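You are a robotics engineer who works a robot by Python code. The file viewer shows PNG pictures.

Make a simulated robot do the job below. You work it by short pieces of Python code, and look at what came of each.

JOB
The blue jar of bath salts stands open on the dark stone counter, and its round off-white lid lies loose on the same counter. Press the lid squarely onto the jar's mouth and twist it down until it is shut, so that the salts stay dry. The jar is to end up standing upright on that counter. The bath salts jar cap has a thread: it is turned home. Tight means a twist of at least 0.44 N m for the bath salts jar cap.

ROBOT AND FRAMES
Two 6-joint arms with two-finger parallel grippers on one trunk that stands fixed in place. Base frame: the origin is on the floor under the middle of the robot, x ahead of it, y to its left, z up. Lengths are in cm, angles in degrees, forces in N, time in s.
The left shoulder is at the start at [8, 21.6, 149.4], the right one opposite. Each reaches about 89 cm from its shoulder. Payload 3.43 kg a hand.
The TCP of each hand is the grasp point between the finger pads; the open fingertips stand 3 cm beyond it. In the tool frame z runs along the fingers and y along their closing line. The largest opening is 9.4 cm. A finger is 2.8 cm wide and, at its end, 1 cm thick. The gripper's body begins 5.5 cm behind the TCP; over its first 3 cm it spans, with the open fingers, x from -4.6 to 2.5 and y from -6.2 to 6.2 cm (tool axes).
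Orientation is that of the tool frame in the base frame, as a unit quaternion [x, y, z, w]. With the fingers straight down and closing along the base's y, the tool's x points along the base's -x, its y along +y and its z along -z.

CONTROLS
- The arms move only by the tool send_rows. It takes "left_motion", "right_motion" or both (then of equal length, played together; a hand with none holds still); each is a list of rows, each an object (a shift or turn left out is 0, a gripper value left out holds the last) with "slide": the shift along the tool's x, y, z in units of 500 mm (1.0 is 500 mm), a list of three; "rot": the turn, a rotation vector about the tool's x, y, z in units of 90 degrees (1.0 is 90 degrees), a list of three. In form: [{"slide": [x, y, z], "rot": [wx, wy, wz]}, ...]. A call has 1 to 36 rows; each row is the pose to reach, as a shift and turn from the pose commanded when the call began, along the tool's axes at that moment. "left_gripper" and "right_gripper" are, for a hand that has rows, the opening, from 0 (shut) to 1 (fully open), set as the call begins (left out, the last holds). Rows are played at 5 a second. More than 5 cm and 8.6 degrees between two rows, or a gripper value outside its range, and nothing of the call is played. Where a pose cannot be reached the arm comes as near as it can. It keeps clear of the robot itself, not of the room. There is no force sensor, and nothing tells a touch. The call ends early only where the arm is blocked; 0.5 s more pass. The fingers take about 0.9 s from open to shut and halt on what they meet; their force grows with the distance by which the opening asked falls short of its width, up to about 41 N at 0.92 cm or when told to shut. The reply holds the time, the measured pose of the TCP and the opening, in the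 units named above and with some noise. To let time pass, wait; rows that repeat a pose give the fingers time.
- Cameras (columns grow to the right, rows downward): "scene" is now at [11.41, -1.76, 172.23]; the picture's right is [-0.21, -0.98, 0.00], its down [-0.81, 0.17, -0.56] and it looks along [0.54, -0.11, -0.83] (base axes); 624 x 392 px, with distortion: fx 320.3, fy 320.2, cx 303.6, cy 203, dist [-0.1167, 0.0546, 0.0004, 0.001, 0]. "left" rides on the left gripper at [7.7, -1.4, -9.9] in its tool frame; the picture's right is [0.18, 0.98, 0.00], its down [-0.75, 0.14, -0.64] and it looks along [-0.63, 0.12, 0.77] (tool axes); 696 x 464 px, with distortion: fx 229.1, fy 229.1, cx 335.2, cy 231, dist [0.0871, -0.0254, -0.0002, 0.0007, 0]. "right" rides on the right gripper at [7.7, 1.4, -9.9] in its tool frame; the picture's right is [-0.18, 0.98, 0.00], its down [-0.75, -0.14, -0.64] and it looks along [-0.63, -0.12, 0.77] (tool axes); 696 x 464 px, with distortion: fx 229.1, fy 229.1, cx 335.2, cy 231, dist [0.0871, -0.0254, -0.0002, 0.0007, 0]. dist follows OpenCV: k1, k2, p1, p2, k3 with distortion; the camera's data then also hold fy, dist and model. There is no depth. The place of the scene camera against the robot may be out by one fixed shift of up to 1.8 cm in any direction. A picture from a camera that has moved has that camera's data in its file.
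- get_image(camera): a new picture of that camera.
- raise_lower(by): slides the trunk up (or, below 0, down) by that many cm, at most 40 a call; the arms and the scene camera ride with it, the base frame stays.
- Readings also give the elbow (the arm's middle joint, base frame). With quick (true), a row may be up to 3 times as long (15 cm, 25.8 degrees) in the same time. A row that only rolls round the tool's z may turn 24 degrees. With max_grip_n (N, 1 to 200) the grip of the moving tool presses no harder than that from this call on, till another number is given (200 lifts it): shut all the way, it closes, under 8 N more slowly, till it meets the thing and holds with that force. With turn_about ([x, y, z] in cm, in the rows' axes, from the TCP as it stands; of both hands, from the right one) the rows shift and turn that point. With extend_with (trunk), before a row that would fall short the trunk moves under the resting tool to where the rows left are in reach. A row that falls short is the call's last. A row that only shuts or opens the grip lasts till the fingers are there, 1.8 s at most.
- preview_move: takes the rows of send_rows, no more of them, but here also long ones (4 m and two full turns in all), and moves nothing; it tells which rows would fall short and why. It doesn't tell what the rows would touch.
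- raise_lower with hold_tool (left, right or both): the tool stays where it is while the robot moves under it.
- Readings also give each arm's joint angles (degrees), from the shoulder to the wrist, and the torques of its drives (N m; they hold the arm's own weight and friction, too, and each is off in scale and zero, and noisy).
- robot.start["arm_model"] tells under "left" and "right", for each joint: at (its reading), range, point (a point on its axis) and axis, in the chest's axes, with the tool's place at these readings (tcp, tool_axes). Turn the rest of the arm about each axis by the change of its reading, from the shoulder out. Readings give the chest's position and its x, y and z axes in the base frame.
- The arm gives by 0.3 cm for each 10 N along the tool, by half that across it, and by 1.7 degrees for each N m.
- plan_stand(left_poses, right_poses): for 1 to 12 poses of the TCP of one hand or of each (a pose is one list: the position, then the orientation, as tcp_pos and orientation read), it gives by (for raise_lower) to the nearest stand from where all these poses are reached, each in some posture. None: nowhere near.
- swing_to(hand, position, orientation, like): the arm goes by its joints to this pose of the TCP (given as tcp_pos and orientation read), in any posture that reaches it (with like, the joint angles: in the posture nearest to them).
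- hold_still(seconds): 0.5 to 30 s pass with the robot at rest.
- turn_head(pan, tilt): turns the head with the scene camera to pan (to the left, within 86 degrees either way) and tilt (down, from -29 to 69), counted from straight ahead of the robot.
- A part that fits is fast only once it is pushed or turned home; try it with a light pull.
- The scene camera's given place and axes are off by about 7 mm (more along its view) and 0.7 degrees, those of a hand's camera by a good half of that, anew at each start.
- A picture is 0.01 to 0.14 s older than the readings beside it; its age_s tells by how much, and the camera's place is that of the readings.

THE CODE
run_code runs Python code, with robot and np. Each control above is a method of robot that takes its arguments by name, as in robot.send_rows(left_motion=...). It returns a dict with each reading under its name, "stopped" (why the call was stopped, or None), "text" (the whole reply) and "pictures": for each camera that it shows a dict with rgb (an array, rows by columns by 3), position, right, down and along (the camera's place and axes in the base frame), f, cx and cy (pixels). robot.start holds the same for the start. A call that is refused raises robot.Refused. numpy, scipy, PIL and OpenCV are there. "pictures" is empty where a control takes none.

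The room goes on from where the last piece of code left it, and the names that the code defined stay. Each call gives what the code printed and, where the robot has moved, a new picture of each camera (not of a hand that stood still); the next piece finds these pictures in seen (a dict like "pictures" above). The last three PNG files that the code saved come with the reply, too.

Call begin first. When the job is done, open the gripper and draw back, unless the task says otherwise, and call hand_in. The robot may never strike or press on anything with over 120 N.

Request:
begin()

```text
The code runs in /workdir/runs/start0.
time: 0.0
left_tcp_pos: [60.02, 24.03, 106.82]
left_orientation: [0.0, 1.0, 0.002, 0.0]
left_gripper_width: 9.4
left_joint angles: [2.7, 29.5, 0.0, 81.1, 0.0, -110.6, -2.6]
left_joint torques: [0.09, 14.91, 0.03, 3.94, 0.0, 0.15, 0.23]
left_elbow: [29.32, 22.56, 119.59]
right_tcp_pos: [56.55, -29.58, 106.89]
right_orientation: [0.0, 1.0, -0.001, 0.0]
right_gripper_width: 9.39
right_joint angles: [9.4, 24.8, 0.0, 88.8, 0.0, -113.6, -9.5]
right_joint torques: [0.13, 21.43, -1.8, 6.98, -0.22, 0.22, 0.31]
right_elbow: [26.28, -24.26, 118.01]
trunk travel left (down, up): [-82.5, 1.5]
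chest position: [0.02, -0.07, 149.56]
chest axes: [[1.0, 0.0002, -0.0003], [-0.0002, 1.0, 0.0], [0.0003, 0.0, 1.0]]
head pan, tilt: [-11.9, 56.1]
at 0 s; pictures: scene, right, left
```

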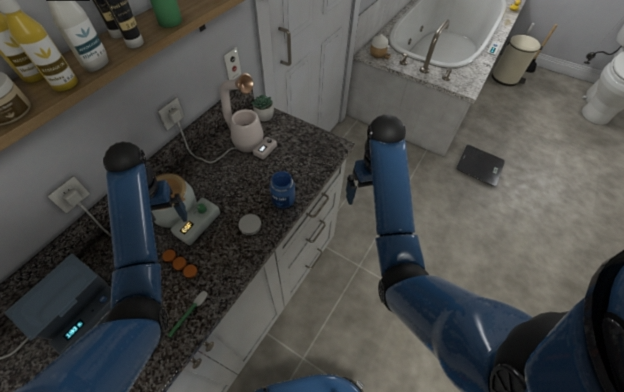

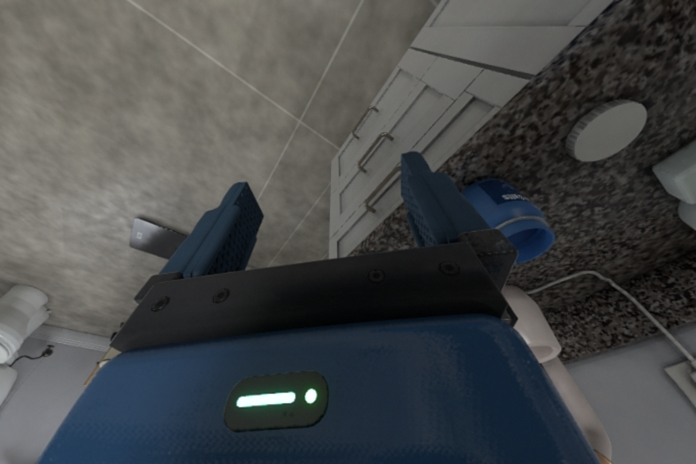

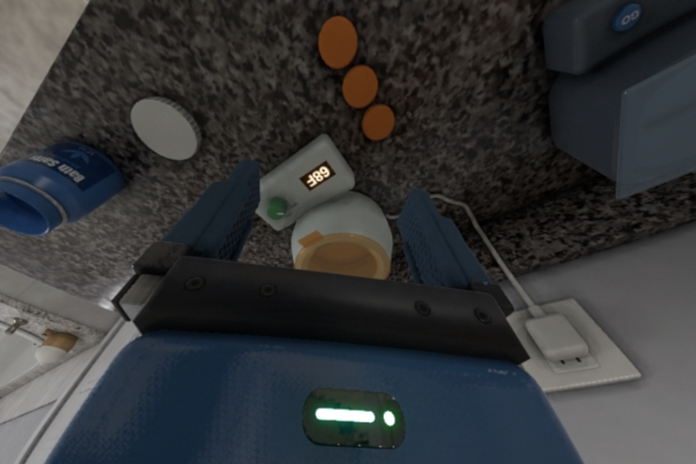

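```python
import cv2, json
from PIL import Image
s=robot.start
for k,v in s.items():
    if k not in('pictures','text'): print(k,v)
for c,p in s['pictures'].items():
    print(c,{k:(v if k!='rgb' else v.shape) for k,v in p.items()})
def save(name,img,scale=2,box=None):
    if box is not None:
        img=img[box[1]:box[3],box[0]:box[2]]
    im=cv2.resize(img,None,fx=scale,fy=scale,interpolation=cv2.INTER_CUBIC)
    Image.fromarray(im).save(name)
save('a.png',s['pictures']['scene']['rgb'],5,(150,90,380,290))
save('b.png',s['pictures']['left']['rgb'],4,(0,60,260,280))
save('c.png',s['pictures']['right']['rgb'],4,(430,70,696,300))
```

```text
stopped None
time 0.0
left_tcp_pos [60.02, 24.03, 106.82]
left_orientation [0.0, 1.0, 0.002, 0.0]
left_gripper_width 9.4
left_joint angles [2.7, 29.5, 0.0, 81.1, 0.0, -110.6, -2.6]
left_joint torques [0.09, 14.91, 0.03, 3.94, 0.0, 0.15, 0.23]
left_elbow [29.32, 22.56, 119.59]
right_tcp_pos [56.55, -29.58, 106.89]
right_orientation [0.0, 1.0, -0.001, 0.0]
right_gripper_width 9.39
right_joint angles [9.4, 24.8, 0.0, 88.8, 0.0, -113.6, -9.5]
right_joint torques [0.13, 21.43, -1.8, 6.98, -0.22, 0.22, 0.31]
right_elbow [26.28, -24.26, 118.01]
trunk travel left (down, up) [-82.5, 1.5]
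chest position [0.02, -0.07, 149.56]
chest axes [[1.0, 0.0002, -0.0003], [-0.0002, 1.0, 0.0], [0.0003, 0.0, 1.0]]
head pan, tilt [-11.9, 56.1]
arm_model {'left': {'at': [2.66, 29.54, 0.0, 81.07, 0.0, -110.61, -2.65], 'range': [[-107.0, 107.0], [-66.0, 124.0], [0.0, 0.0], [2.0, 147.0], [-164.0, 164.0], [-115.0, 115.0], [-172.0, 172.0]], 'point': [[7.95, 21.56, 10.21], [7.96, 21.56, 0.02], [13.32, 21.81, -9.43], [29.03, 22.54, -29.68], [39.84, 23.05, -29.56], [60.03, 23.98, -21.95], [60.03, 23.98, -28.95]], 'axis': [[-0.0003, 0.0, 1.0], [0.0464, -0.9989, 0.0], [0.0, 0.0, 0.0], [0.0464, -0.9989, 0.0], [-0.9349, -0.0435, -0.3523], [0.0465, -0.9989, 0.0], [-0.0003, 0.0, 1.0]], 'slides': [False, False, False, False, False, False, False], 'tcp': [60.03, 23.99, -42.45], 'tool_axes': [[-1.0, -0.0002, -0.0003], [-0.0002, 1.0, 0.0], [0.0003, 0.0, -1.0]]}, 'right': {'at': [9.45, 24.84, 0.0, 88.8, 0.0, -113.65, -9.46], 'range': [[-107.0, 107.0], [-66.0, 124.0], [0.0, 0.0], [2.0, 147.0], [-164.0, 164.0], [-115.0, 115.0], [-172.0, 172.0]], 'point': [[7.95, -21.56, 10.21], [7.96, -21.56, 0.02], [12.47, -22.31, -9.84], [26.3, -24.61, -31.31], [36.95, -26.38, -30.62], [56.46, -29.63, -21.95], [56.46, -29.63, -28.95]], 'axis': [[0.0003, 0.0, -1.0], [-0.1641, -0.9864, 0.0], [0.0, 0.0, 0.0], [-0.1641, -0.9864, 0.0], [0.9035, -0.1503, 0.4013], [-0.1641, -0.9864, 0.0], [0.0002, 0.0, -1.0]], 'slides': [False, False, False, False, False, False, False], 'tcp': [56.46, -29.63, -42.45], 'tool_axes': [[-1.0, -0.0002, -0.0002], [-0.0002, 1.0, 0.0], [0.0002, 0.0, -1.0]]}}
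scene {'position': array([ 11.41,  -1.76, 172.23]), 'right': array([-0.2058, -0.9786,  0.    ]), 'down': array([-0.8128,  0.1709, -0.5568]), 'along': array([ 0.5449, -0.1147, -0.8306]), 'f': 320.3, 'cx': 303.6, 'cy': 203.0, 'fy': 320.2, 'dist': array([-0.1167,  0.0546,  0.0004,  0.001 ,  0.    ]), 'model': 'radial', 'age_s': 0.027, 'rgb': (392, 624, 3)}
right {'position': array([ 48.85, -28.07, 116.76]), 'right': array([ 1.829e-01,  9.831e-01, -7.000e-04]), 'down': array([ 0.7538, -0.1398,  0.642 ]), 'along': array([ 0.6311, -0.118 , -0.7666]), 'f': 229.1, 'cx': 335.2, 'cy': 231.0, 'fy': 229.1, 'dist': array([ 0.0871, -0.0254, -0.0002,  0.0007,  0.    ]), 'model': 'radial', 'age_s': 0.027, 'rgb': (464, 696, 3)}
left {'position': array([ 52.44,  22.57, 116.78]), 'right': array([-1.831e-01,  9.831e-01,  4.000e-04]), 'down': array([0.7539, 0.1401, 0.6418]), 'along': array([ 0.6309,  0.1178, -0.7669]), 'f': 229.1, 'cx': 335.2, 'cy': 231.0, 'fy': 229.1, 'dist': array([ 0.0871, -0.0254, -0.0002,  0.0007,  0.    ]), 'model': 'radial', 'age_s': 0.024, 'rgb': (464, 696, 3)}
at 0 s; pictures: a.png, b.png, c.png
```

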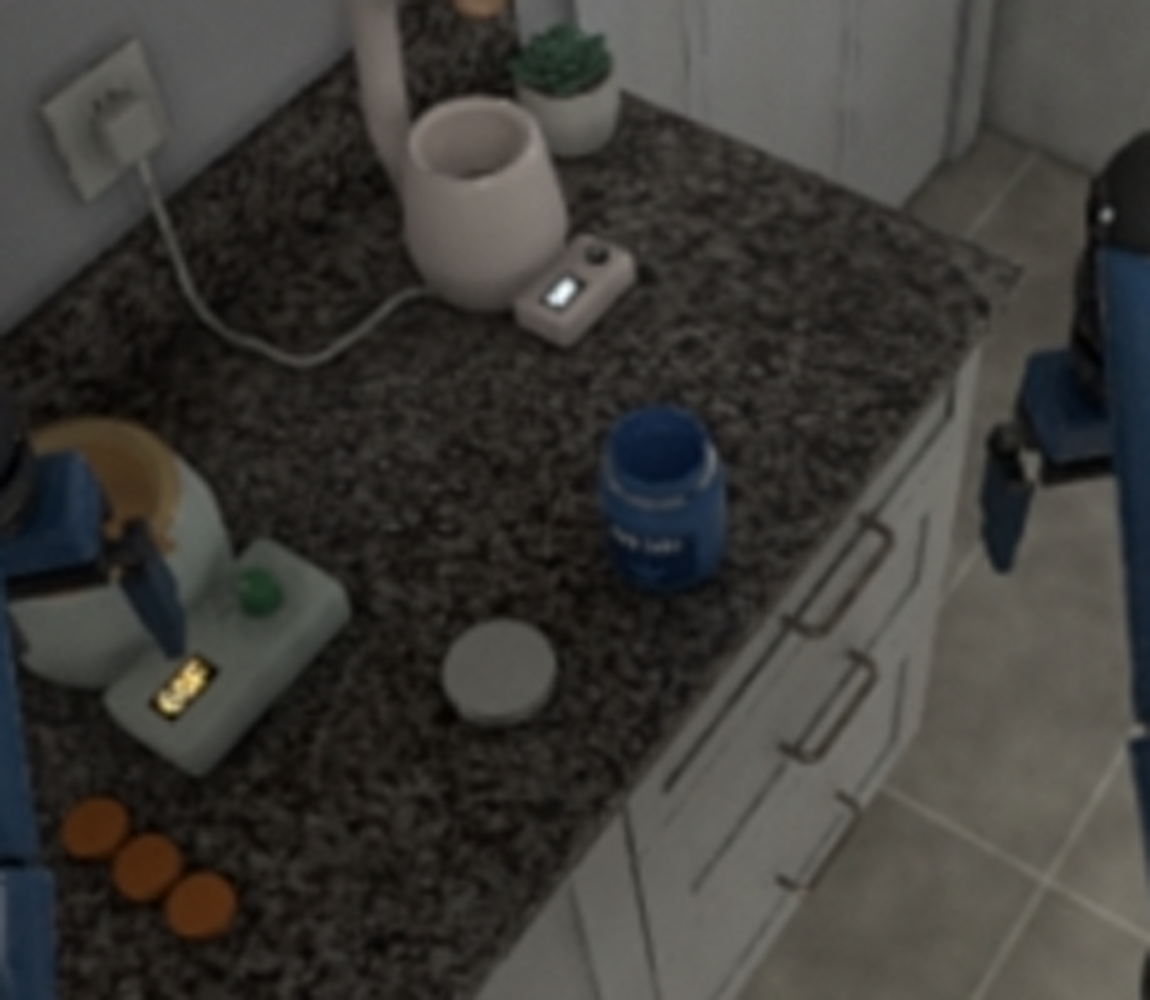

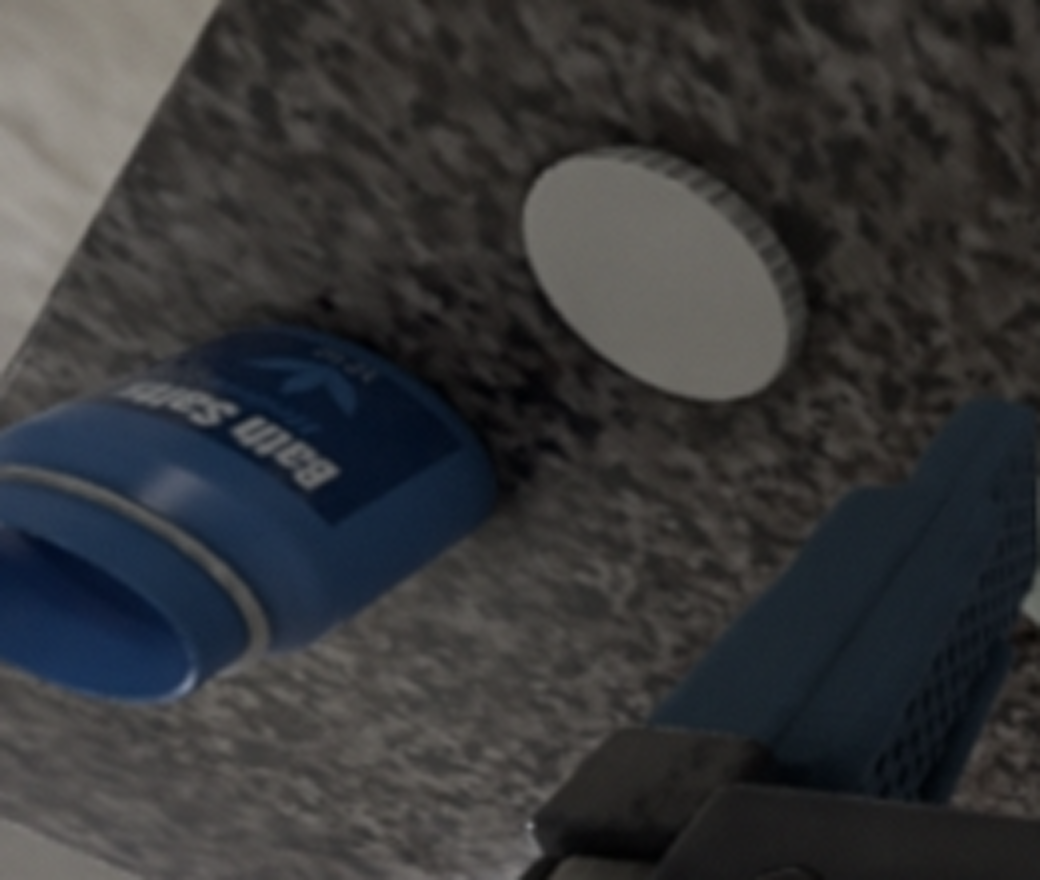

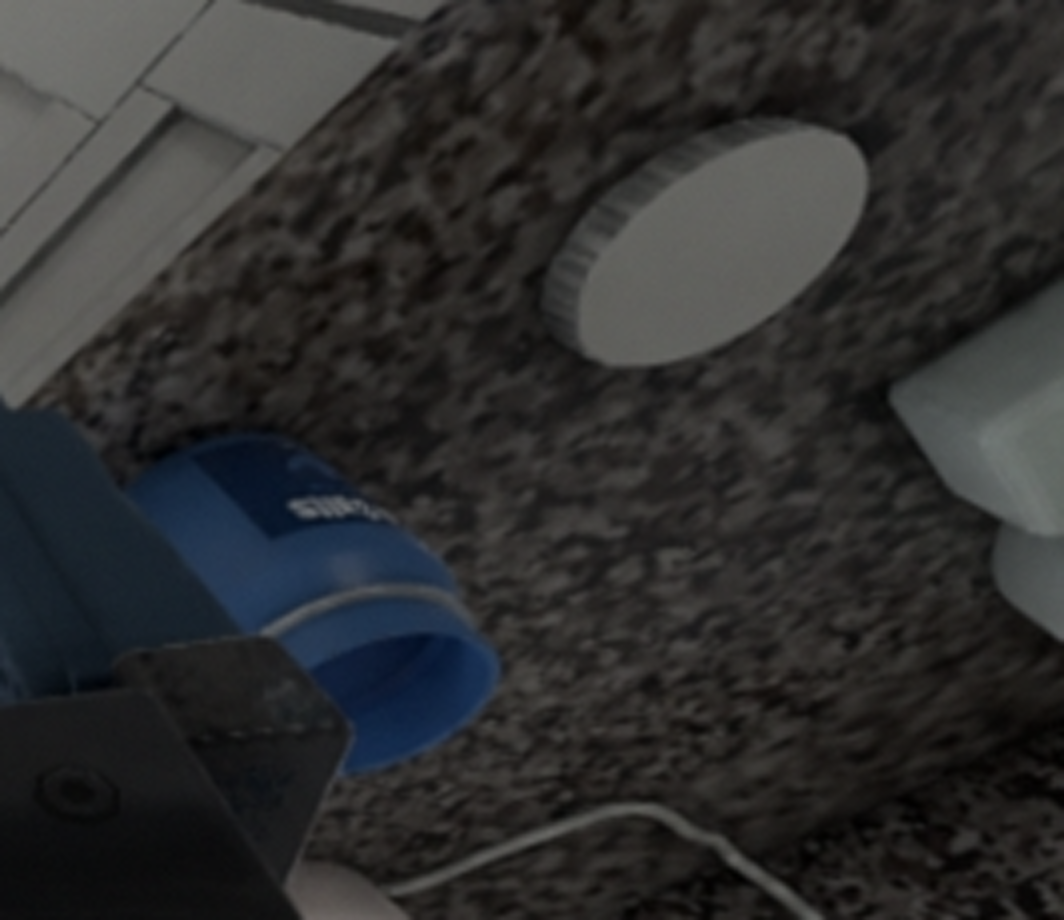

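```python
from scipy.spatial.transform import Rotation as Rot
from scipy.optimize import least_squares
def K(p): return np.array([[p['f'],0,p['cx']],[0,p.get('fy',p['f']),p['cy']],[0,0,1.]])
def Rc(p):
    M=np.array([p['right'],p['down'],p['along']],float)
    u,_,vt=np.linalg.svd(M); return u@vt
def ray(p,uv):
    n=cv2.undistortPointsIter(np.array(uv,float).reshape(-1,1,2),K(p),np.array(p['dist'],float),None,None,(3,100,1e-9)).reshape(-1,2)
    d=np.c_[n,np.ones(len(n))]@Rc(p)
    d/=np.linalg.norm(d,axis=1,keepdims=True)
    return d if np.ndim(uv)>1 else d[0]
def proj(p,X):
    X=np.atleast_2d(np.array(X,float))
    c=(X-p['position'])@Rc(p).T
    uv,_=cv2.projectPoints(c.reshape(-1,1,3),np.zeros(3),np.zeros(3),K(p),np.array(p['dist'],float))
    return uv.reshape(-1,2)
def tri(obs):
    A=np.zeros((3,3));b=np.zeros(3)
    for p,uv in obs:
        d=ray(p,uv);M=np.eye(3)-np.outer(d,d);A+=M;b+=M@p['position']
    X=np.linalg.solve(A,b)
    return X,[np.round(proj(p,X)[0]-uv,1) for p,uv in obs]
def onz(p,uv,z):
    d=ray(p,uv);return p['position']+d*((z-p['position'][2])/d[...,2])[...,None]
P0=s['pictures']
print(tri([(P0['scene'],(150+499/5,90+668/5)),(P0['left'],(655/4,60+277/4)),(P0['right'],(430+722/4,70+247/4))]))
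print(tri([(P0['left'],(655/4,60+277/4)),(P0['right'],(430+722/4,70+247/4))]))
print(tri([(P0['scene'],(150+658/5,90+445/5)),(P0['left'],(70/4,60+615/4)),(P0['right'],(430+390/4,70+705/4))]))
```

```text
(array([65.01977929,  3.84647927, 85.48585444]), [array([ 1.4, -2.6]), array([ 4.4, -5. ]), array([ 3. , -0.8])])
(array([65.29456784,  3.41485414, 85.73261391]), [array([ 0. , -2.8]), array([-0.5,  2.8])])
(array([73.38843366, -7.98406035, 94.89820119]), [array([ 0.4, -3.1]), array([ 2.5, -6.4]), array([ 2.6, -2. ])])
at 0 s; pictures: none, as the robot has not moved
```

```python
cmd={h:(np.array(s[h+'_tcp_pos']),Rot.from_quat(s[h+'_orientation'])) for h in('left','right')}
last=s
DOWN=Rot.from_quat([0,1,0,0])
def downyaw(a): return Rot.from_euler('z',a,degrees=True)*DOWN
def show(r,hands=('left','right')):
    print('t',r['time'],'stopped',r['stopped'])
    for h in hands:
        p=np.array(r[h+'_tcp_pos']);R=Rot.from_quat(r[h+'_orientation'])
        e=(R*cmd[h][1].inv()).as_rotvec(degrees=True)
        print(' ',h,p,'dp',np.round(p-cmd[h][0],2),'drot',np.round(e,2),'w',r[h+'_gripper_width'],'q',r[h+'_joint angles'],'tq',r[h+'_joint torques'])
def mkrows(h,poses):
    p0,R0=cmd[h]
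    return [{'slide':(R0.inv().apply(p-p0)/50).tolist(),'rot':((R0.inv()*R).as_rotvec(degrees=True)/90).tolist()} for p,R in poses]
def interp(h,p,R,step=2.5,astep=6,n=None):
    p0,R0=cmd[h];p=np.array(p,float)
    rv=(R0.inv()*R).as_rotvec(degrees=True)
    if n is None: n=max(1,int(np.ceil(max(np.linalg.norm(p-p0)/step,np.linalg.norm(rv)/astep))))
    return [(p0+(p-p0)*t,R0*Rot.from_rotvec(rv*t,degrees=True)) for t in np.arange(1,n+1)/n]
def play(h,poses,g=None,quiet=False,**kw):
    global last
    for i in range(0,len(poses),36):
        ps=poses[i:i+36]
        a={h+'_motion':mkrows(h,ps)}
        if g is not None: a[h+'_gripper']=g
        r=robot.send_rows(**a,**kw); last=r
        cmd[h]=ps[-1]
        if r['stopped']:
            print('STOPPED',r['text']); break
    if not quiet: show(r,(h,))
    return r
def move(h,p=None,R=None,g=None,step=2.5,astep=6,n=None,**kw):
    if p is None:p=cmd[h][0]
    if R is None:R=cmd[h][1]
    return play(h,interp(h,p,R,step,astep,n),g,**kw)
def sync(h,r=None):
    r=r or last
    cmd[h]=(np.array(r[h+'_tcp_pos']),Rot.from_quat(r[h+'_orientation']))
def pic(c):
    r=robot.get_image(camera=c); return r['pictures'][c]
print(robot.preview_move(left_motion=mkrows('left',interp('left',[66,4,106],DOWN)))['text'])
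r=move('left',[66,4,106],DOWN)
print(r['text'])
V=[pic('left')]
```

```text
every row is in reach
t 2.5 stopped None
  left [ 66.08   3.99 106.09] dp [ 0.08 -0.01  0.09] drot [0.23 0.   0.  ] w 9.4 q [-16.9, 46.2, 0.0, 49.7, 0.0, -96.0, 16.9] tq [0.15, 17.32, -0.31, 4.01, 0.09, 0.19, 0.16]
time: 2.5
left_tcp_pos: [66.08, 3.99, 106.09]
left_orientation: [0.0, 1.0, 0.002, 0.0]
left_gripper_width: 9.4
left_joint angles: [-16.9, 46.2, 0.0, 49.7, 0.0, -96.0, 16.9]
left_joint torques: [0.15, 17.32, -0.31, 4.01, 0.09, 0.19, 0.16]
left_elbow: [35.43, 13.58, 127.16]
right_tcp_pos: [56.52, -29.59, 106.9]
right_orientation: [0.0, 1.0, -0.001, 0.0]
right_gripper_width: 9.39
right_joint angles: [9.4, 24.8, 0.0, 88.8, 0.0, -113.7, -9.5]
right_joint torques: [0.14, 21.77, -1.93, 6.89, -0.19, 0.21, 0.33]
right_elbow: [26.28, -24.26, 118.01]
left joints allow a turn about the tool's z of: [190.0, -150.0]
trunk travel left (down, up): [-82.5, 1.5]
chest position: [0.01, -0.06, 149.56]
chest axes: [[1.0, 0.0, -0.0002], [0.0, 1.0, -0.0001], [0.0002, 0.0001, 1.0]]
head pan, tilt: [-11.9, 56.1]
at 2 s; pictures: scene, left
```

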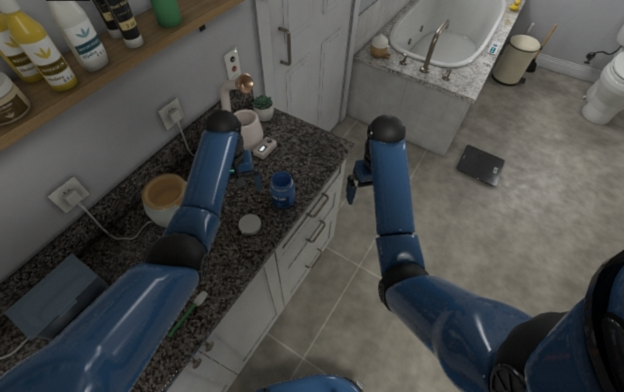

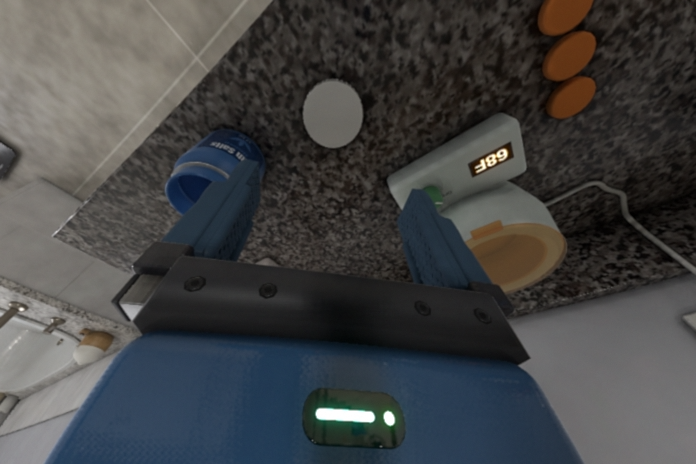

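```python
T=[last]
for p,a in [([66,4,98],0),([68,4,100],35),([66,4,102],-35),([72,-7,106],-20),([75,-8,106],20),([68,-4,106],0)]:
    r=move('left',p,downyaw(a))
    r=robot.hold_still(seconds=0.5)
    V.append(pic('left'));T.append(r)
def mosaic(ims,cols=2):
    rows=[np.hstack(ims[i:i+cols]+[np.zeros_like(ims[0])]*(cols-len(ims[i:i+cols]))) for i in range(0,len(ims),cols)]
    return np.vstack(rows)
Image.fromarray(mosaic([v['rgb'] for v in V[1:]])).save('a.png')
```

```text
t 3.9 stopped None
  left [66.12  3.83 98.  ] dp [ 0.12 -0.17  0.  ] drot [0.23 0.11 0.  ] w 9.4 q [-16.9, 51.9, 0.0, 23.7, 0.0, -75.6, 17.0] tq [0.25, 18.12, 0.19, 3.36, 0.03, 0.09, 0.34]
t 5.8 stopped None
  left [67.46  4.02 99.91] dp [-0.54  0.02 -0.09] drot [-0.62  0.05 -5.57] w 9.4 q [-16.3, 58.0, 0.0, 14.8, 0.5, -72.6, 45.6] tq [-0.32, 18.65, -0.18, 3.43, 0.08, 0.22, 0.23]
t 9.1 stopped None
  left [ 65.47   4.25 101.79] dp [-0.53  0.25 -0.21] drot [-0.4  -0.12 -5.96] w 9.4 q [-16.7, 44.9, 0.0, 44.6, 0.4, -89.3, -24.3] tq [0.01, 18.24, -0.18, 3.91, 0.02, 0.27, 0.36]
t 10.9 stopped None
  left [ 67.68  -1.28 103.87] dp [-4.32  5.72 -2.13] drot [ -0.29  -0.3  -13.72] w 9.4 q [-20.9, 64.7, 0.0, 8.6, 0.2, -72.9, -12.8] tq [0.48, 19.61, -0.47, 3.74, -0.01, 0.15, 0.26]
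t 11.9 stopped None
  left [ 67.65  -1.36 103.9 ] dp [-7.35  6.64 -2.1 ] drot [ -0.19  -0.27 -51.1 ] w 9.4 q [-20.9, 62.4, 0.0, 13.2, 0.2, -75.3, -10.2] tq [0.08, 20.06, -0.4, 3.15, 0.04, 0.24, 0.31]
t 13.9 stopped None
  left [ 66.4    6.71 103.86] dp [-1.6  10.71 -2.14] drot [ -0.    -0.47 -50.93] w 9.4 q [-14.2, 44.6, 0.0, 49.0, 0.1, -93.1, -36.7] tq [-0.23, 17.67, -0.17, 3.91, -0.06, 0.23, 0.4]
at 14 s; pictures: scene, left, a.png
```

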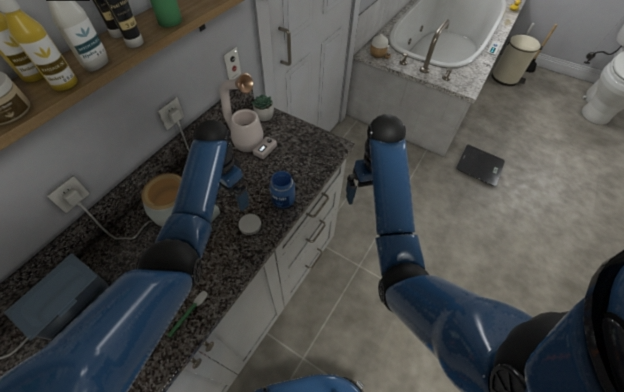

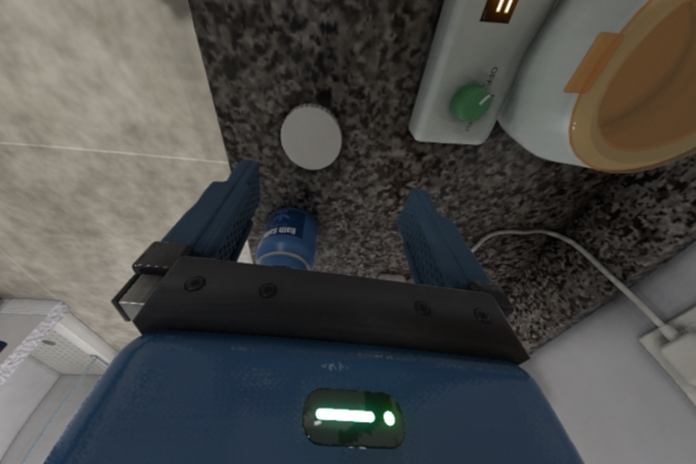

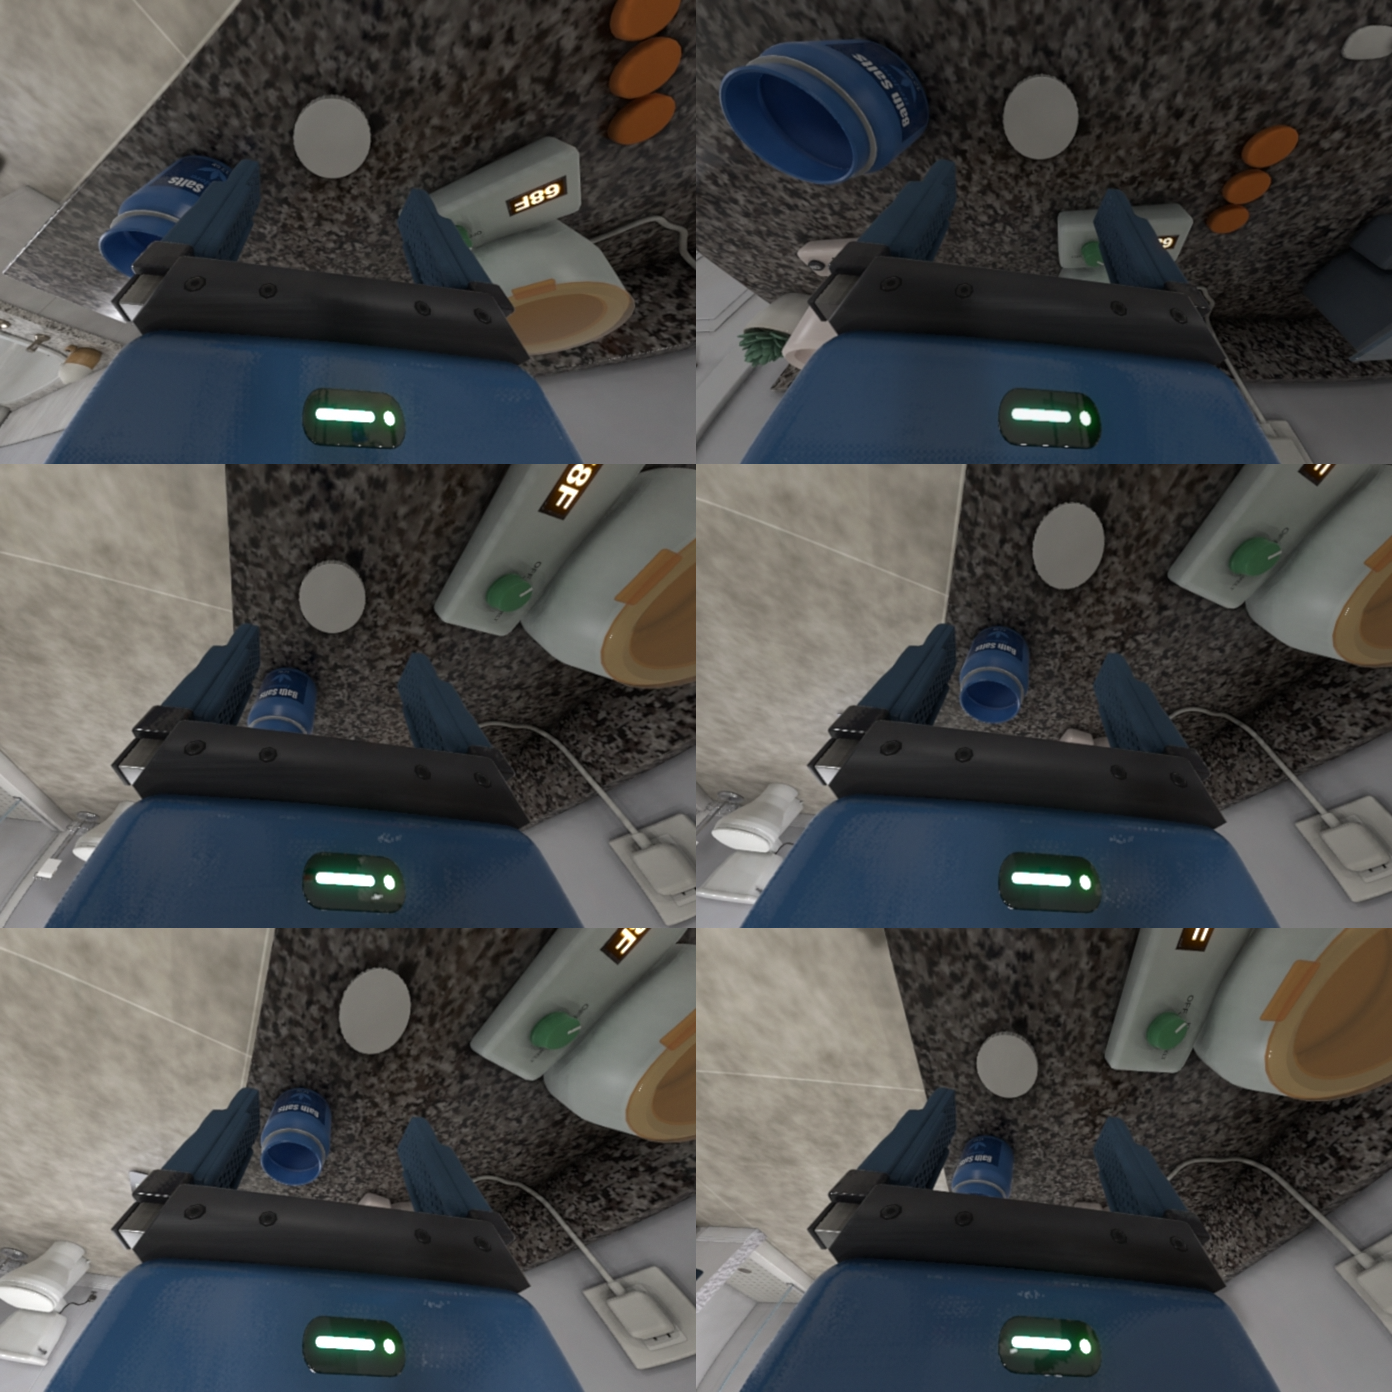

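```python
sync('left')
def play(h,poses,g=None,quiet=False,tol=0.8,**kw):
    global last
    for i in range(0,len(poses),36):
        ps=poses[i:i+36]
        a={h+'_motion':mkrows(h,ps)}
        t=robot.preview_move(**a)['text']
        if 'every row is in reach' not in t: raise RuntimeError('preview: '+t)
        if g is not None: a[h+'_gripper']=g
        r=robot.send_rows(**a,**kw); last=r
        cmd[h]=ps[-1]
        if r['stopped'] or 'short' in r['text'] or np.linalg.norm(np.array(r[h+'_tcp_pos'])-cmd[h][0])>tol:
            show(r,(h,)); raise RuntimeError(r['text'])
    if not quiet: show(r,(h,))
    return r
# lid outlines
from scipy.ndimage import map_coordinates, gaussian_filter
def edge_pts(img,c,r0,r1,n=72,ch=None,sign=-1):
    g=img.astype(float).mean(2) if ch is None else ch
    g=gaussian_filter(g,0.6)
    out=[]
    for a in np.linspace(0,2*np.pi,n,endpoint=False):
        rr=np.arange(r0,r1,0.1)
        v=map_coordinates(g,[c[1]+rr*np.sin(a),c[0]+rr*np.cos(a)],order=3)
        d=sign*np.gradient(v);k=np.argmax(d)
        out.append([c[0]+rr[k]*np.cos(a),c[1]+rr[k]*np.sin(a)])
    return np.array(out)
lc=[(333,114),(332,136),(345,117),(332,133),(372,82),(375,83),(311,137)]
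print(tri([(v,c) for v,c in zip(V,lc)]))
ims=[]
for v,c in zip(V,lc):
    im=v['rgb'][c[1]-55:c[1]+55,c[0]-55:c[0]+55]
    ims.append(cv2.resize(im,None,fx=4,fy=4,interpolation=cv2.INTER_CUBIC))
Image.fromarray(mosaic(ims,4)).save('a.png')
save('b.png',V[2]['rgb'],5,(10,20,250,200))
```

```text
(array([65.53620807,  3.71326685, 85.27650118]), [array([0.7, 0.5]), array([0.8, 0.7]), array([1.2, 1.6]), array([ 0.5, -0.7]), array([-0.8,  0.5]), array([-3.3,  0.6]), array([-0.2, -0.1])])
at 14 s; pictures: a.png, b.png
```

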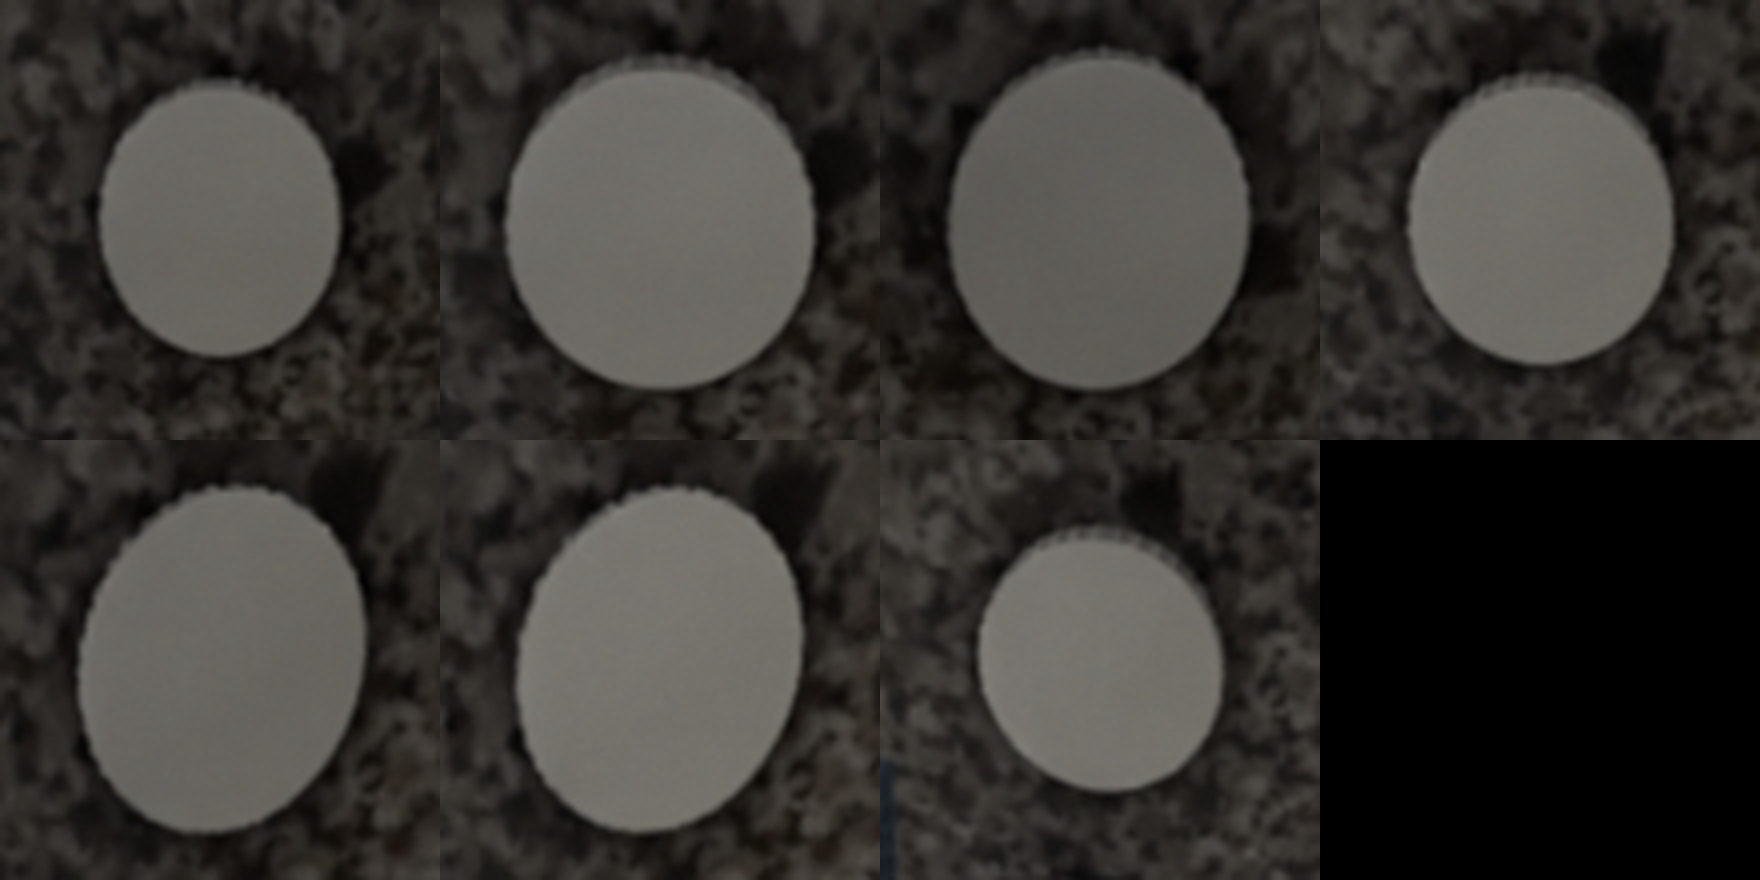

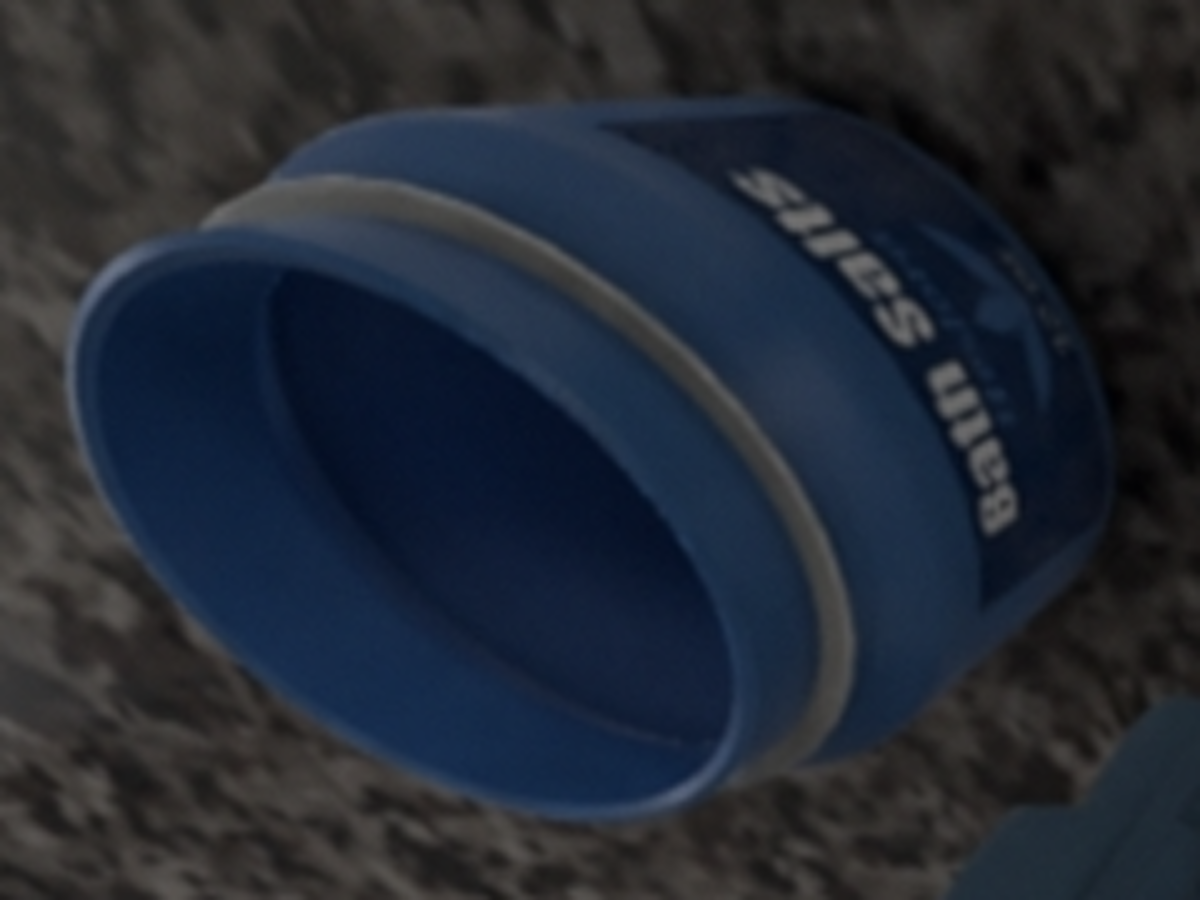

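```python
def ortho(p,z,x0=35,x1=100,y0=-30,y1=35,res=0.07):
    xs=np.arange(x1,x0,-res);ys=np.arange(y1,y0,-res)
    X,Y=np.meshgrid(xs,ys,indexing='ij')
    Pts=np.stack([X,Y,np.full_like(X,z)],-1).reshape(-1,3)
    c=(Pts-p['position'])@Rc(p).T
    x=c[:,0]/c[:,2];y=c[:,1]/c[:,2];r2=x*x+y*y;k1,k2,p1,p2,k3=p['dist']
    f=1+k1*r2+k2*r2*r2
    u=p['f']*(x*f+2*p1*x*y+p2*(r2+2*x*x))+p['cx'];v=p.get('fy',p['f'])*(y*f+p1*(r2+2*y*y)+2*p2*x*y)+p['cy']
    bad=(c[:,2]<1)|(r2>3.4)
    u[bad]=-10;v[bad]=-10
    u=u.reshape(X.shape).astype('f4');v=v.reshape(X.shape).astype('f4')
    return cv2.remap(p['rgb'],u,v,cv2.INTER_CUBIC),u,v
VL=[P0['left']]+V; TL=[s]+T
O=[ortho(v,84.0) for v in VL]
Image.fromarray(cv2.resize(mosaic([o[0] for o in [O[0],O[1],O[3],O[5]]]),None,fx=0.8,fy=0.8)).save('a.png')
im=ortho(P0['scene'],84,10,110,-40,60,0.1)[0].copy()
for i in range(0,1000,100):
    cv2.line(im,(i,0),(i,999),(255,255,0),1);cv2.line(im,(0,i),(999,i),(255,255,0),1)
    cv2.putText(im,str(60-i//10),(i+2,12),0,0.45,(255,255,255));cv2.putText(im,str(110-i//10),(2,i+26),0,0.45,(255,255,255))
Image.fromarray(im).save('b.png')
```

```text
at 14 s; pictures: a.png, b.png
```

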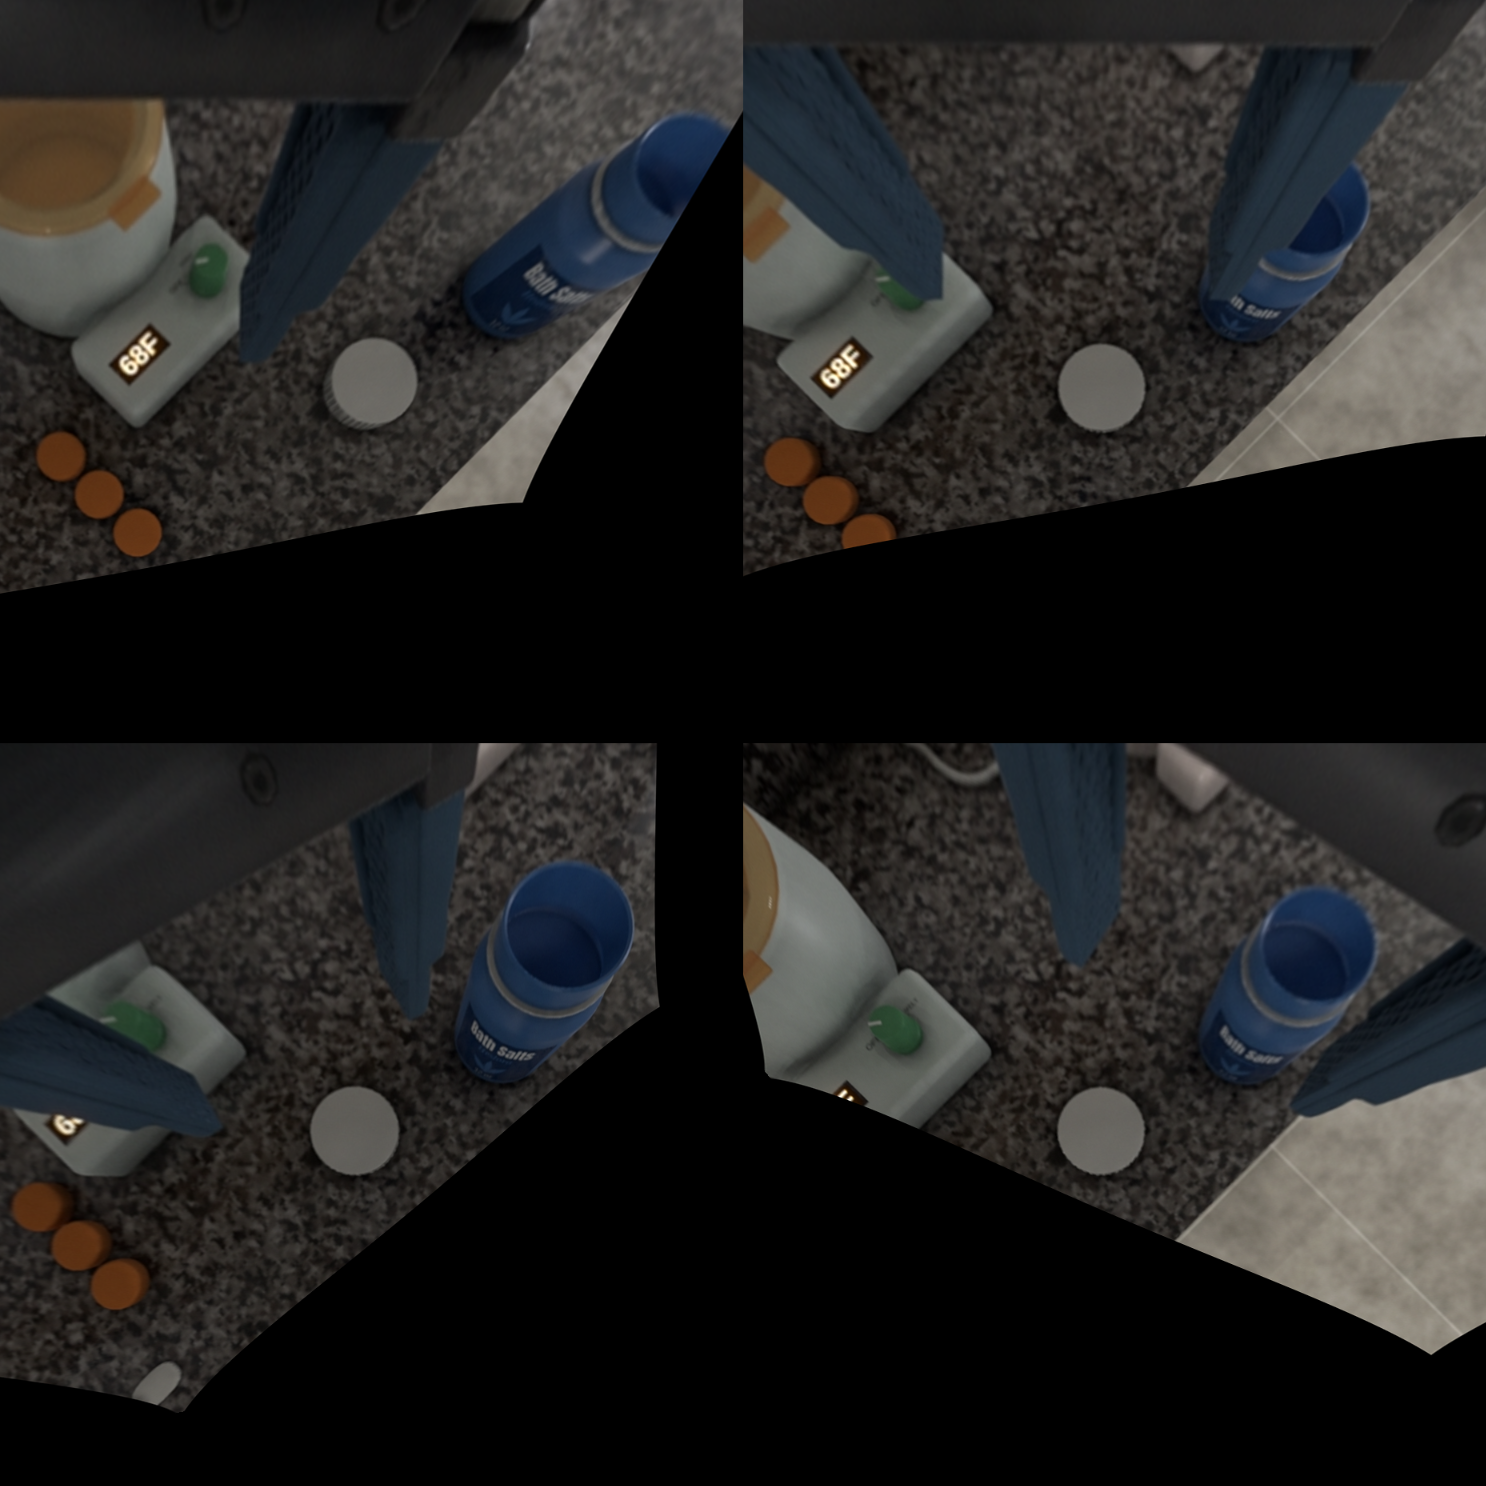

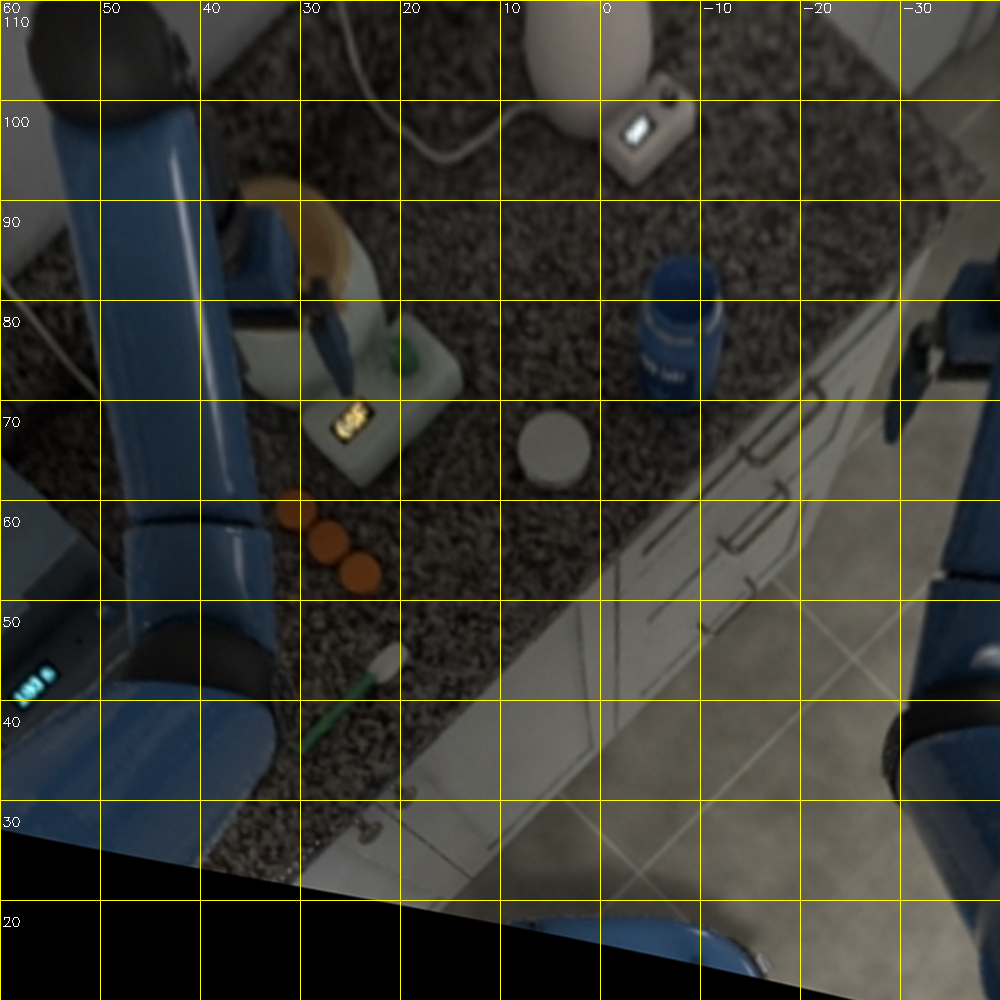

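```python
def selfmask(cam):
    m=np.ones((464,696),np.uint8)
    poly=np.array([[20,464],[105,290],[150,230],[225,150],[270,150],[265,255],[390,270],[392,180],[440,180],[525,290],[545,360],[610,464]])
    if cam=='right': poly=np.array([[20,464],[100,340],[145,270],[228,170],[270,175],[265,258],[400,245],[392,140],[435,140],[530,230],[540,340],[620,464]])
    cv2.fillPoly(m,[poly],0); m[330:]=0
    return m
def tracks(views,cam,z=84.0,x0=45,x1=92,y0=-25,y1=30,res=0.07,h=18,srch=14,stepc=1.6):
    Os=[ortho(v,z,x0,x1,y0,y1,res) for v in views]
    sm=selfmask(cam)
    G=[];M=[]
    for im,u,v in Os:
        g=im.astype('f4').mean(2)
        g=gaussian_filter(g,1.0)-gaussian_filter(g,10)
        m=cv2.remap(sm,u,v,cv2.INTER_NEAREST)
        f=gaussian_filter(im.astype('f4'),(3,3,0))
        m=(m>0)&(np.abs(f[...,2]-f[...,0])<14)&(np.abs(f[...,1]-f[...,0])<6)&(f.mean(2)<85)
        xs=np.arange(x1,x0,-res);ys=np.arange(y1,y0,-res)
        X,Y=np.meshgrid(xs,ys,indexing='ij')
        m&=(X+Y>55.5)&(np.hypot(X-65.5,Y-3.7)>4.6)
        M.append(cv2.erode(m.astype('u1'),np.ones((2*h+1,2*h+1),'u1'))>0);G.append(g)
    H,W=G[0].shape;out=[];st=int(stepc/res)
    for i in range(h+srch+1,H-h-srch-1,st):
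        for j in range(h+srch+1,W-h-srch-1,st):
            ok=[k for k in range(len(views)) if M[k][i,j]]
            if len(ok)<2: continue
            Pt=np.array([x1-i*res,y1-j*res,z])
            ref=min(ok,key=lambda k:np.linalg.norm(views[k]['position']-Pt))
            t=G[ref][i-h:i+h+1,j-h:j+h+1]
            obs=[(ref,np.array([Os[ref][1][i,j],Os[ref][2][i,j]],float))]
            for k in ok:
                if k==ref: continue
                c=cv2.matchTemplate(G[k][i-h-srch:i+h+srch+1,j-h-srch:j+h+srch+1],t,cv2.TM_CCOEFF_NORMED)
                a,b=np.unravel_index(c.argmax(),c.shape)
                if c[a,b]<0.8 or a in(0,2*srch) or b in(0,2*srch): continue
                da=(c[a-1,b]-c[a+1,b])/2/(c[a-1,b]-2*c[a,b]+c[a+1,b]);db=(c[a,b-1]-c[a,b+1])/2/(c[a,b-1]-2*c[a,b]+c[a,b+1])
                ii,jj=i+a-srch+da,j+b-srch+db
                obs.append((k,np.array([map_coordinates(Os[k][1],[[ii],[jj]],order=1)[0],map_coordinates(Os[k][2],[[ii],[jj]],order=1)[0]],float)))
            if len(obs)>=2: out.append(obs)
    return out
def corr(p,c,e=None):
    # c: mount correction (rotvec deg in cam axes, shift cm in cam axes); e: pose noise
    R=Rc(p);q=dict(p)
    c=np.array(c[:6]) + (0 if e is None else e)
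    Rn=Rot.from_rotvec(c[:3],degrees=True).as_matrix().T@R
    q['position']=p['position']+c[3:6]@R
    q['right'],q['down'],q['along']=Rn
    return q
def calib(views,tr):
    n=len(views)
    ti=np.array([i for i,o in enumerate(tr) for _ in o]);vi=np.array([k for o in tr for k,_ in o]);uv=np.array([u for o in tr for _,u in o])
    nn=cv2.undistortPointsIter(uv.reshape(-1,1,2),K(views[0]),np.array(views[0]['dist']),None,None,(3,100,1e-9)).reshape(-1,2)
    nn=np.c_[nn,np.ones(len(nn))];cnt=np.bincount(ti)
    def f(x,full=False):
        z=x[6];XY=np.zeros((len(ti),2))
        for k in range(n):
            q=corr(views[k],x[:6],x[7+6*k:13+6*k]);m=vi==k
            d=nn[m]@Rc(q);XY[m]=(q['position']+d*((z-q['position'][2])/d[:,2])[:,None])[:,:2]
        mu=np.c_[np.bincount(ti,XY[:,0]),np.bincount(ti,XY[:,1])]/cnt[:,None]
        e=(XY-mu[ti])
        if full: return e
        e=e.ravel()/0.06
        e=e/np.sqrt(np.sqrt(1+e*e))
        pri=np.r_[x[:3]/0.4,x[3:6]/0.35,(x[7:].reshape(n,6)/[0.06,0.06,0.06,0.025,0.025,0.025]).ravel()]
        return np.r_[e,pri]
    x0=np.zeros(7+6*n);x0[6]=84
    so=least_squares(f,x0)
    cov=np.linalg.inv(so.jac.T@so.jac)
    print('mount',np.round(so.x[:7],3),'sd',np.round(np.sqrt(np.diag(cov))[:7],3),'med res',np.median(np.linalg.norm(f(so.x,True),axis=1)),np.bincount(vi))
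    print(np.round(so.x[7:].reshape(n,6),2))
    return so.x
trL=tracks(VL,'left');print(len(trL))
xL=calib(VL,trL)
```

```text
272
mount [-2.9500e-01 -2.5000e-01 -5.5000e-02  1.5000e-01  1.8000e-02 -1.1200e-01
  8.5002e+01] sd [0.06  0.072 0.083 0.033 0.226 0.268 0.353] med res 0.00858938992121708 [115 167  89 145 123 141 102 151]
[[ 0.05  0.03 -0.06  0.01 -0.01 -0.02]
 [-0.08  0.05  0.    0.01  0.03  0.04]
 [-0.01 -0.04  0.   -0.02  0.01 -0.08]
 [-0.01 -0.06  0.06  0.01 -0.01  0.04]
 [ 0.05  0.05  0.01  0.06 -0.03  0.03]
 [ 0.03  0.06  0.03  0.02 -0.   -0.01]
 [-0.   -0.11 -0.03 -0.06 -0.01 -0.03]
 [-0.03  0.01 -0.01 -0.01  0.01  0.03]]
at 14 s; pictures: none, as the robot has not moved
```

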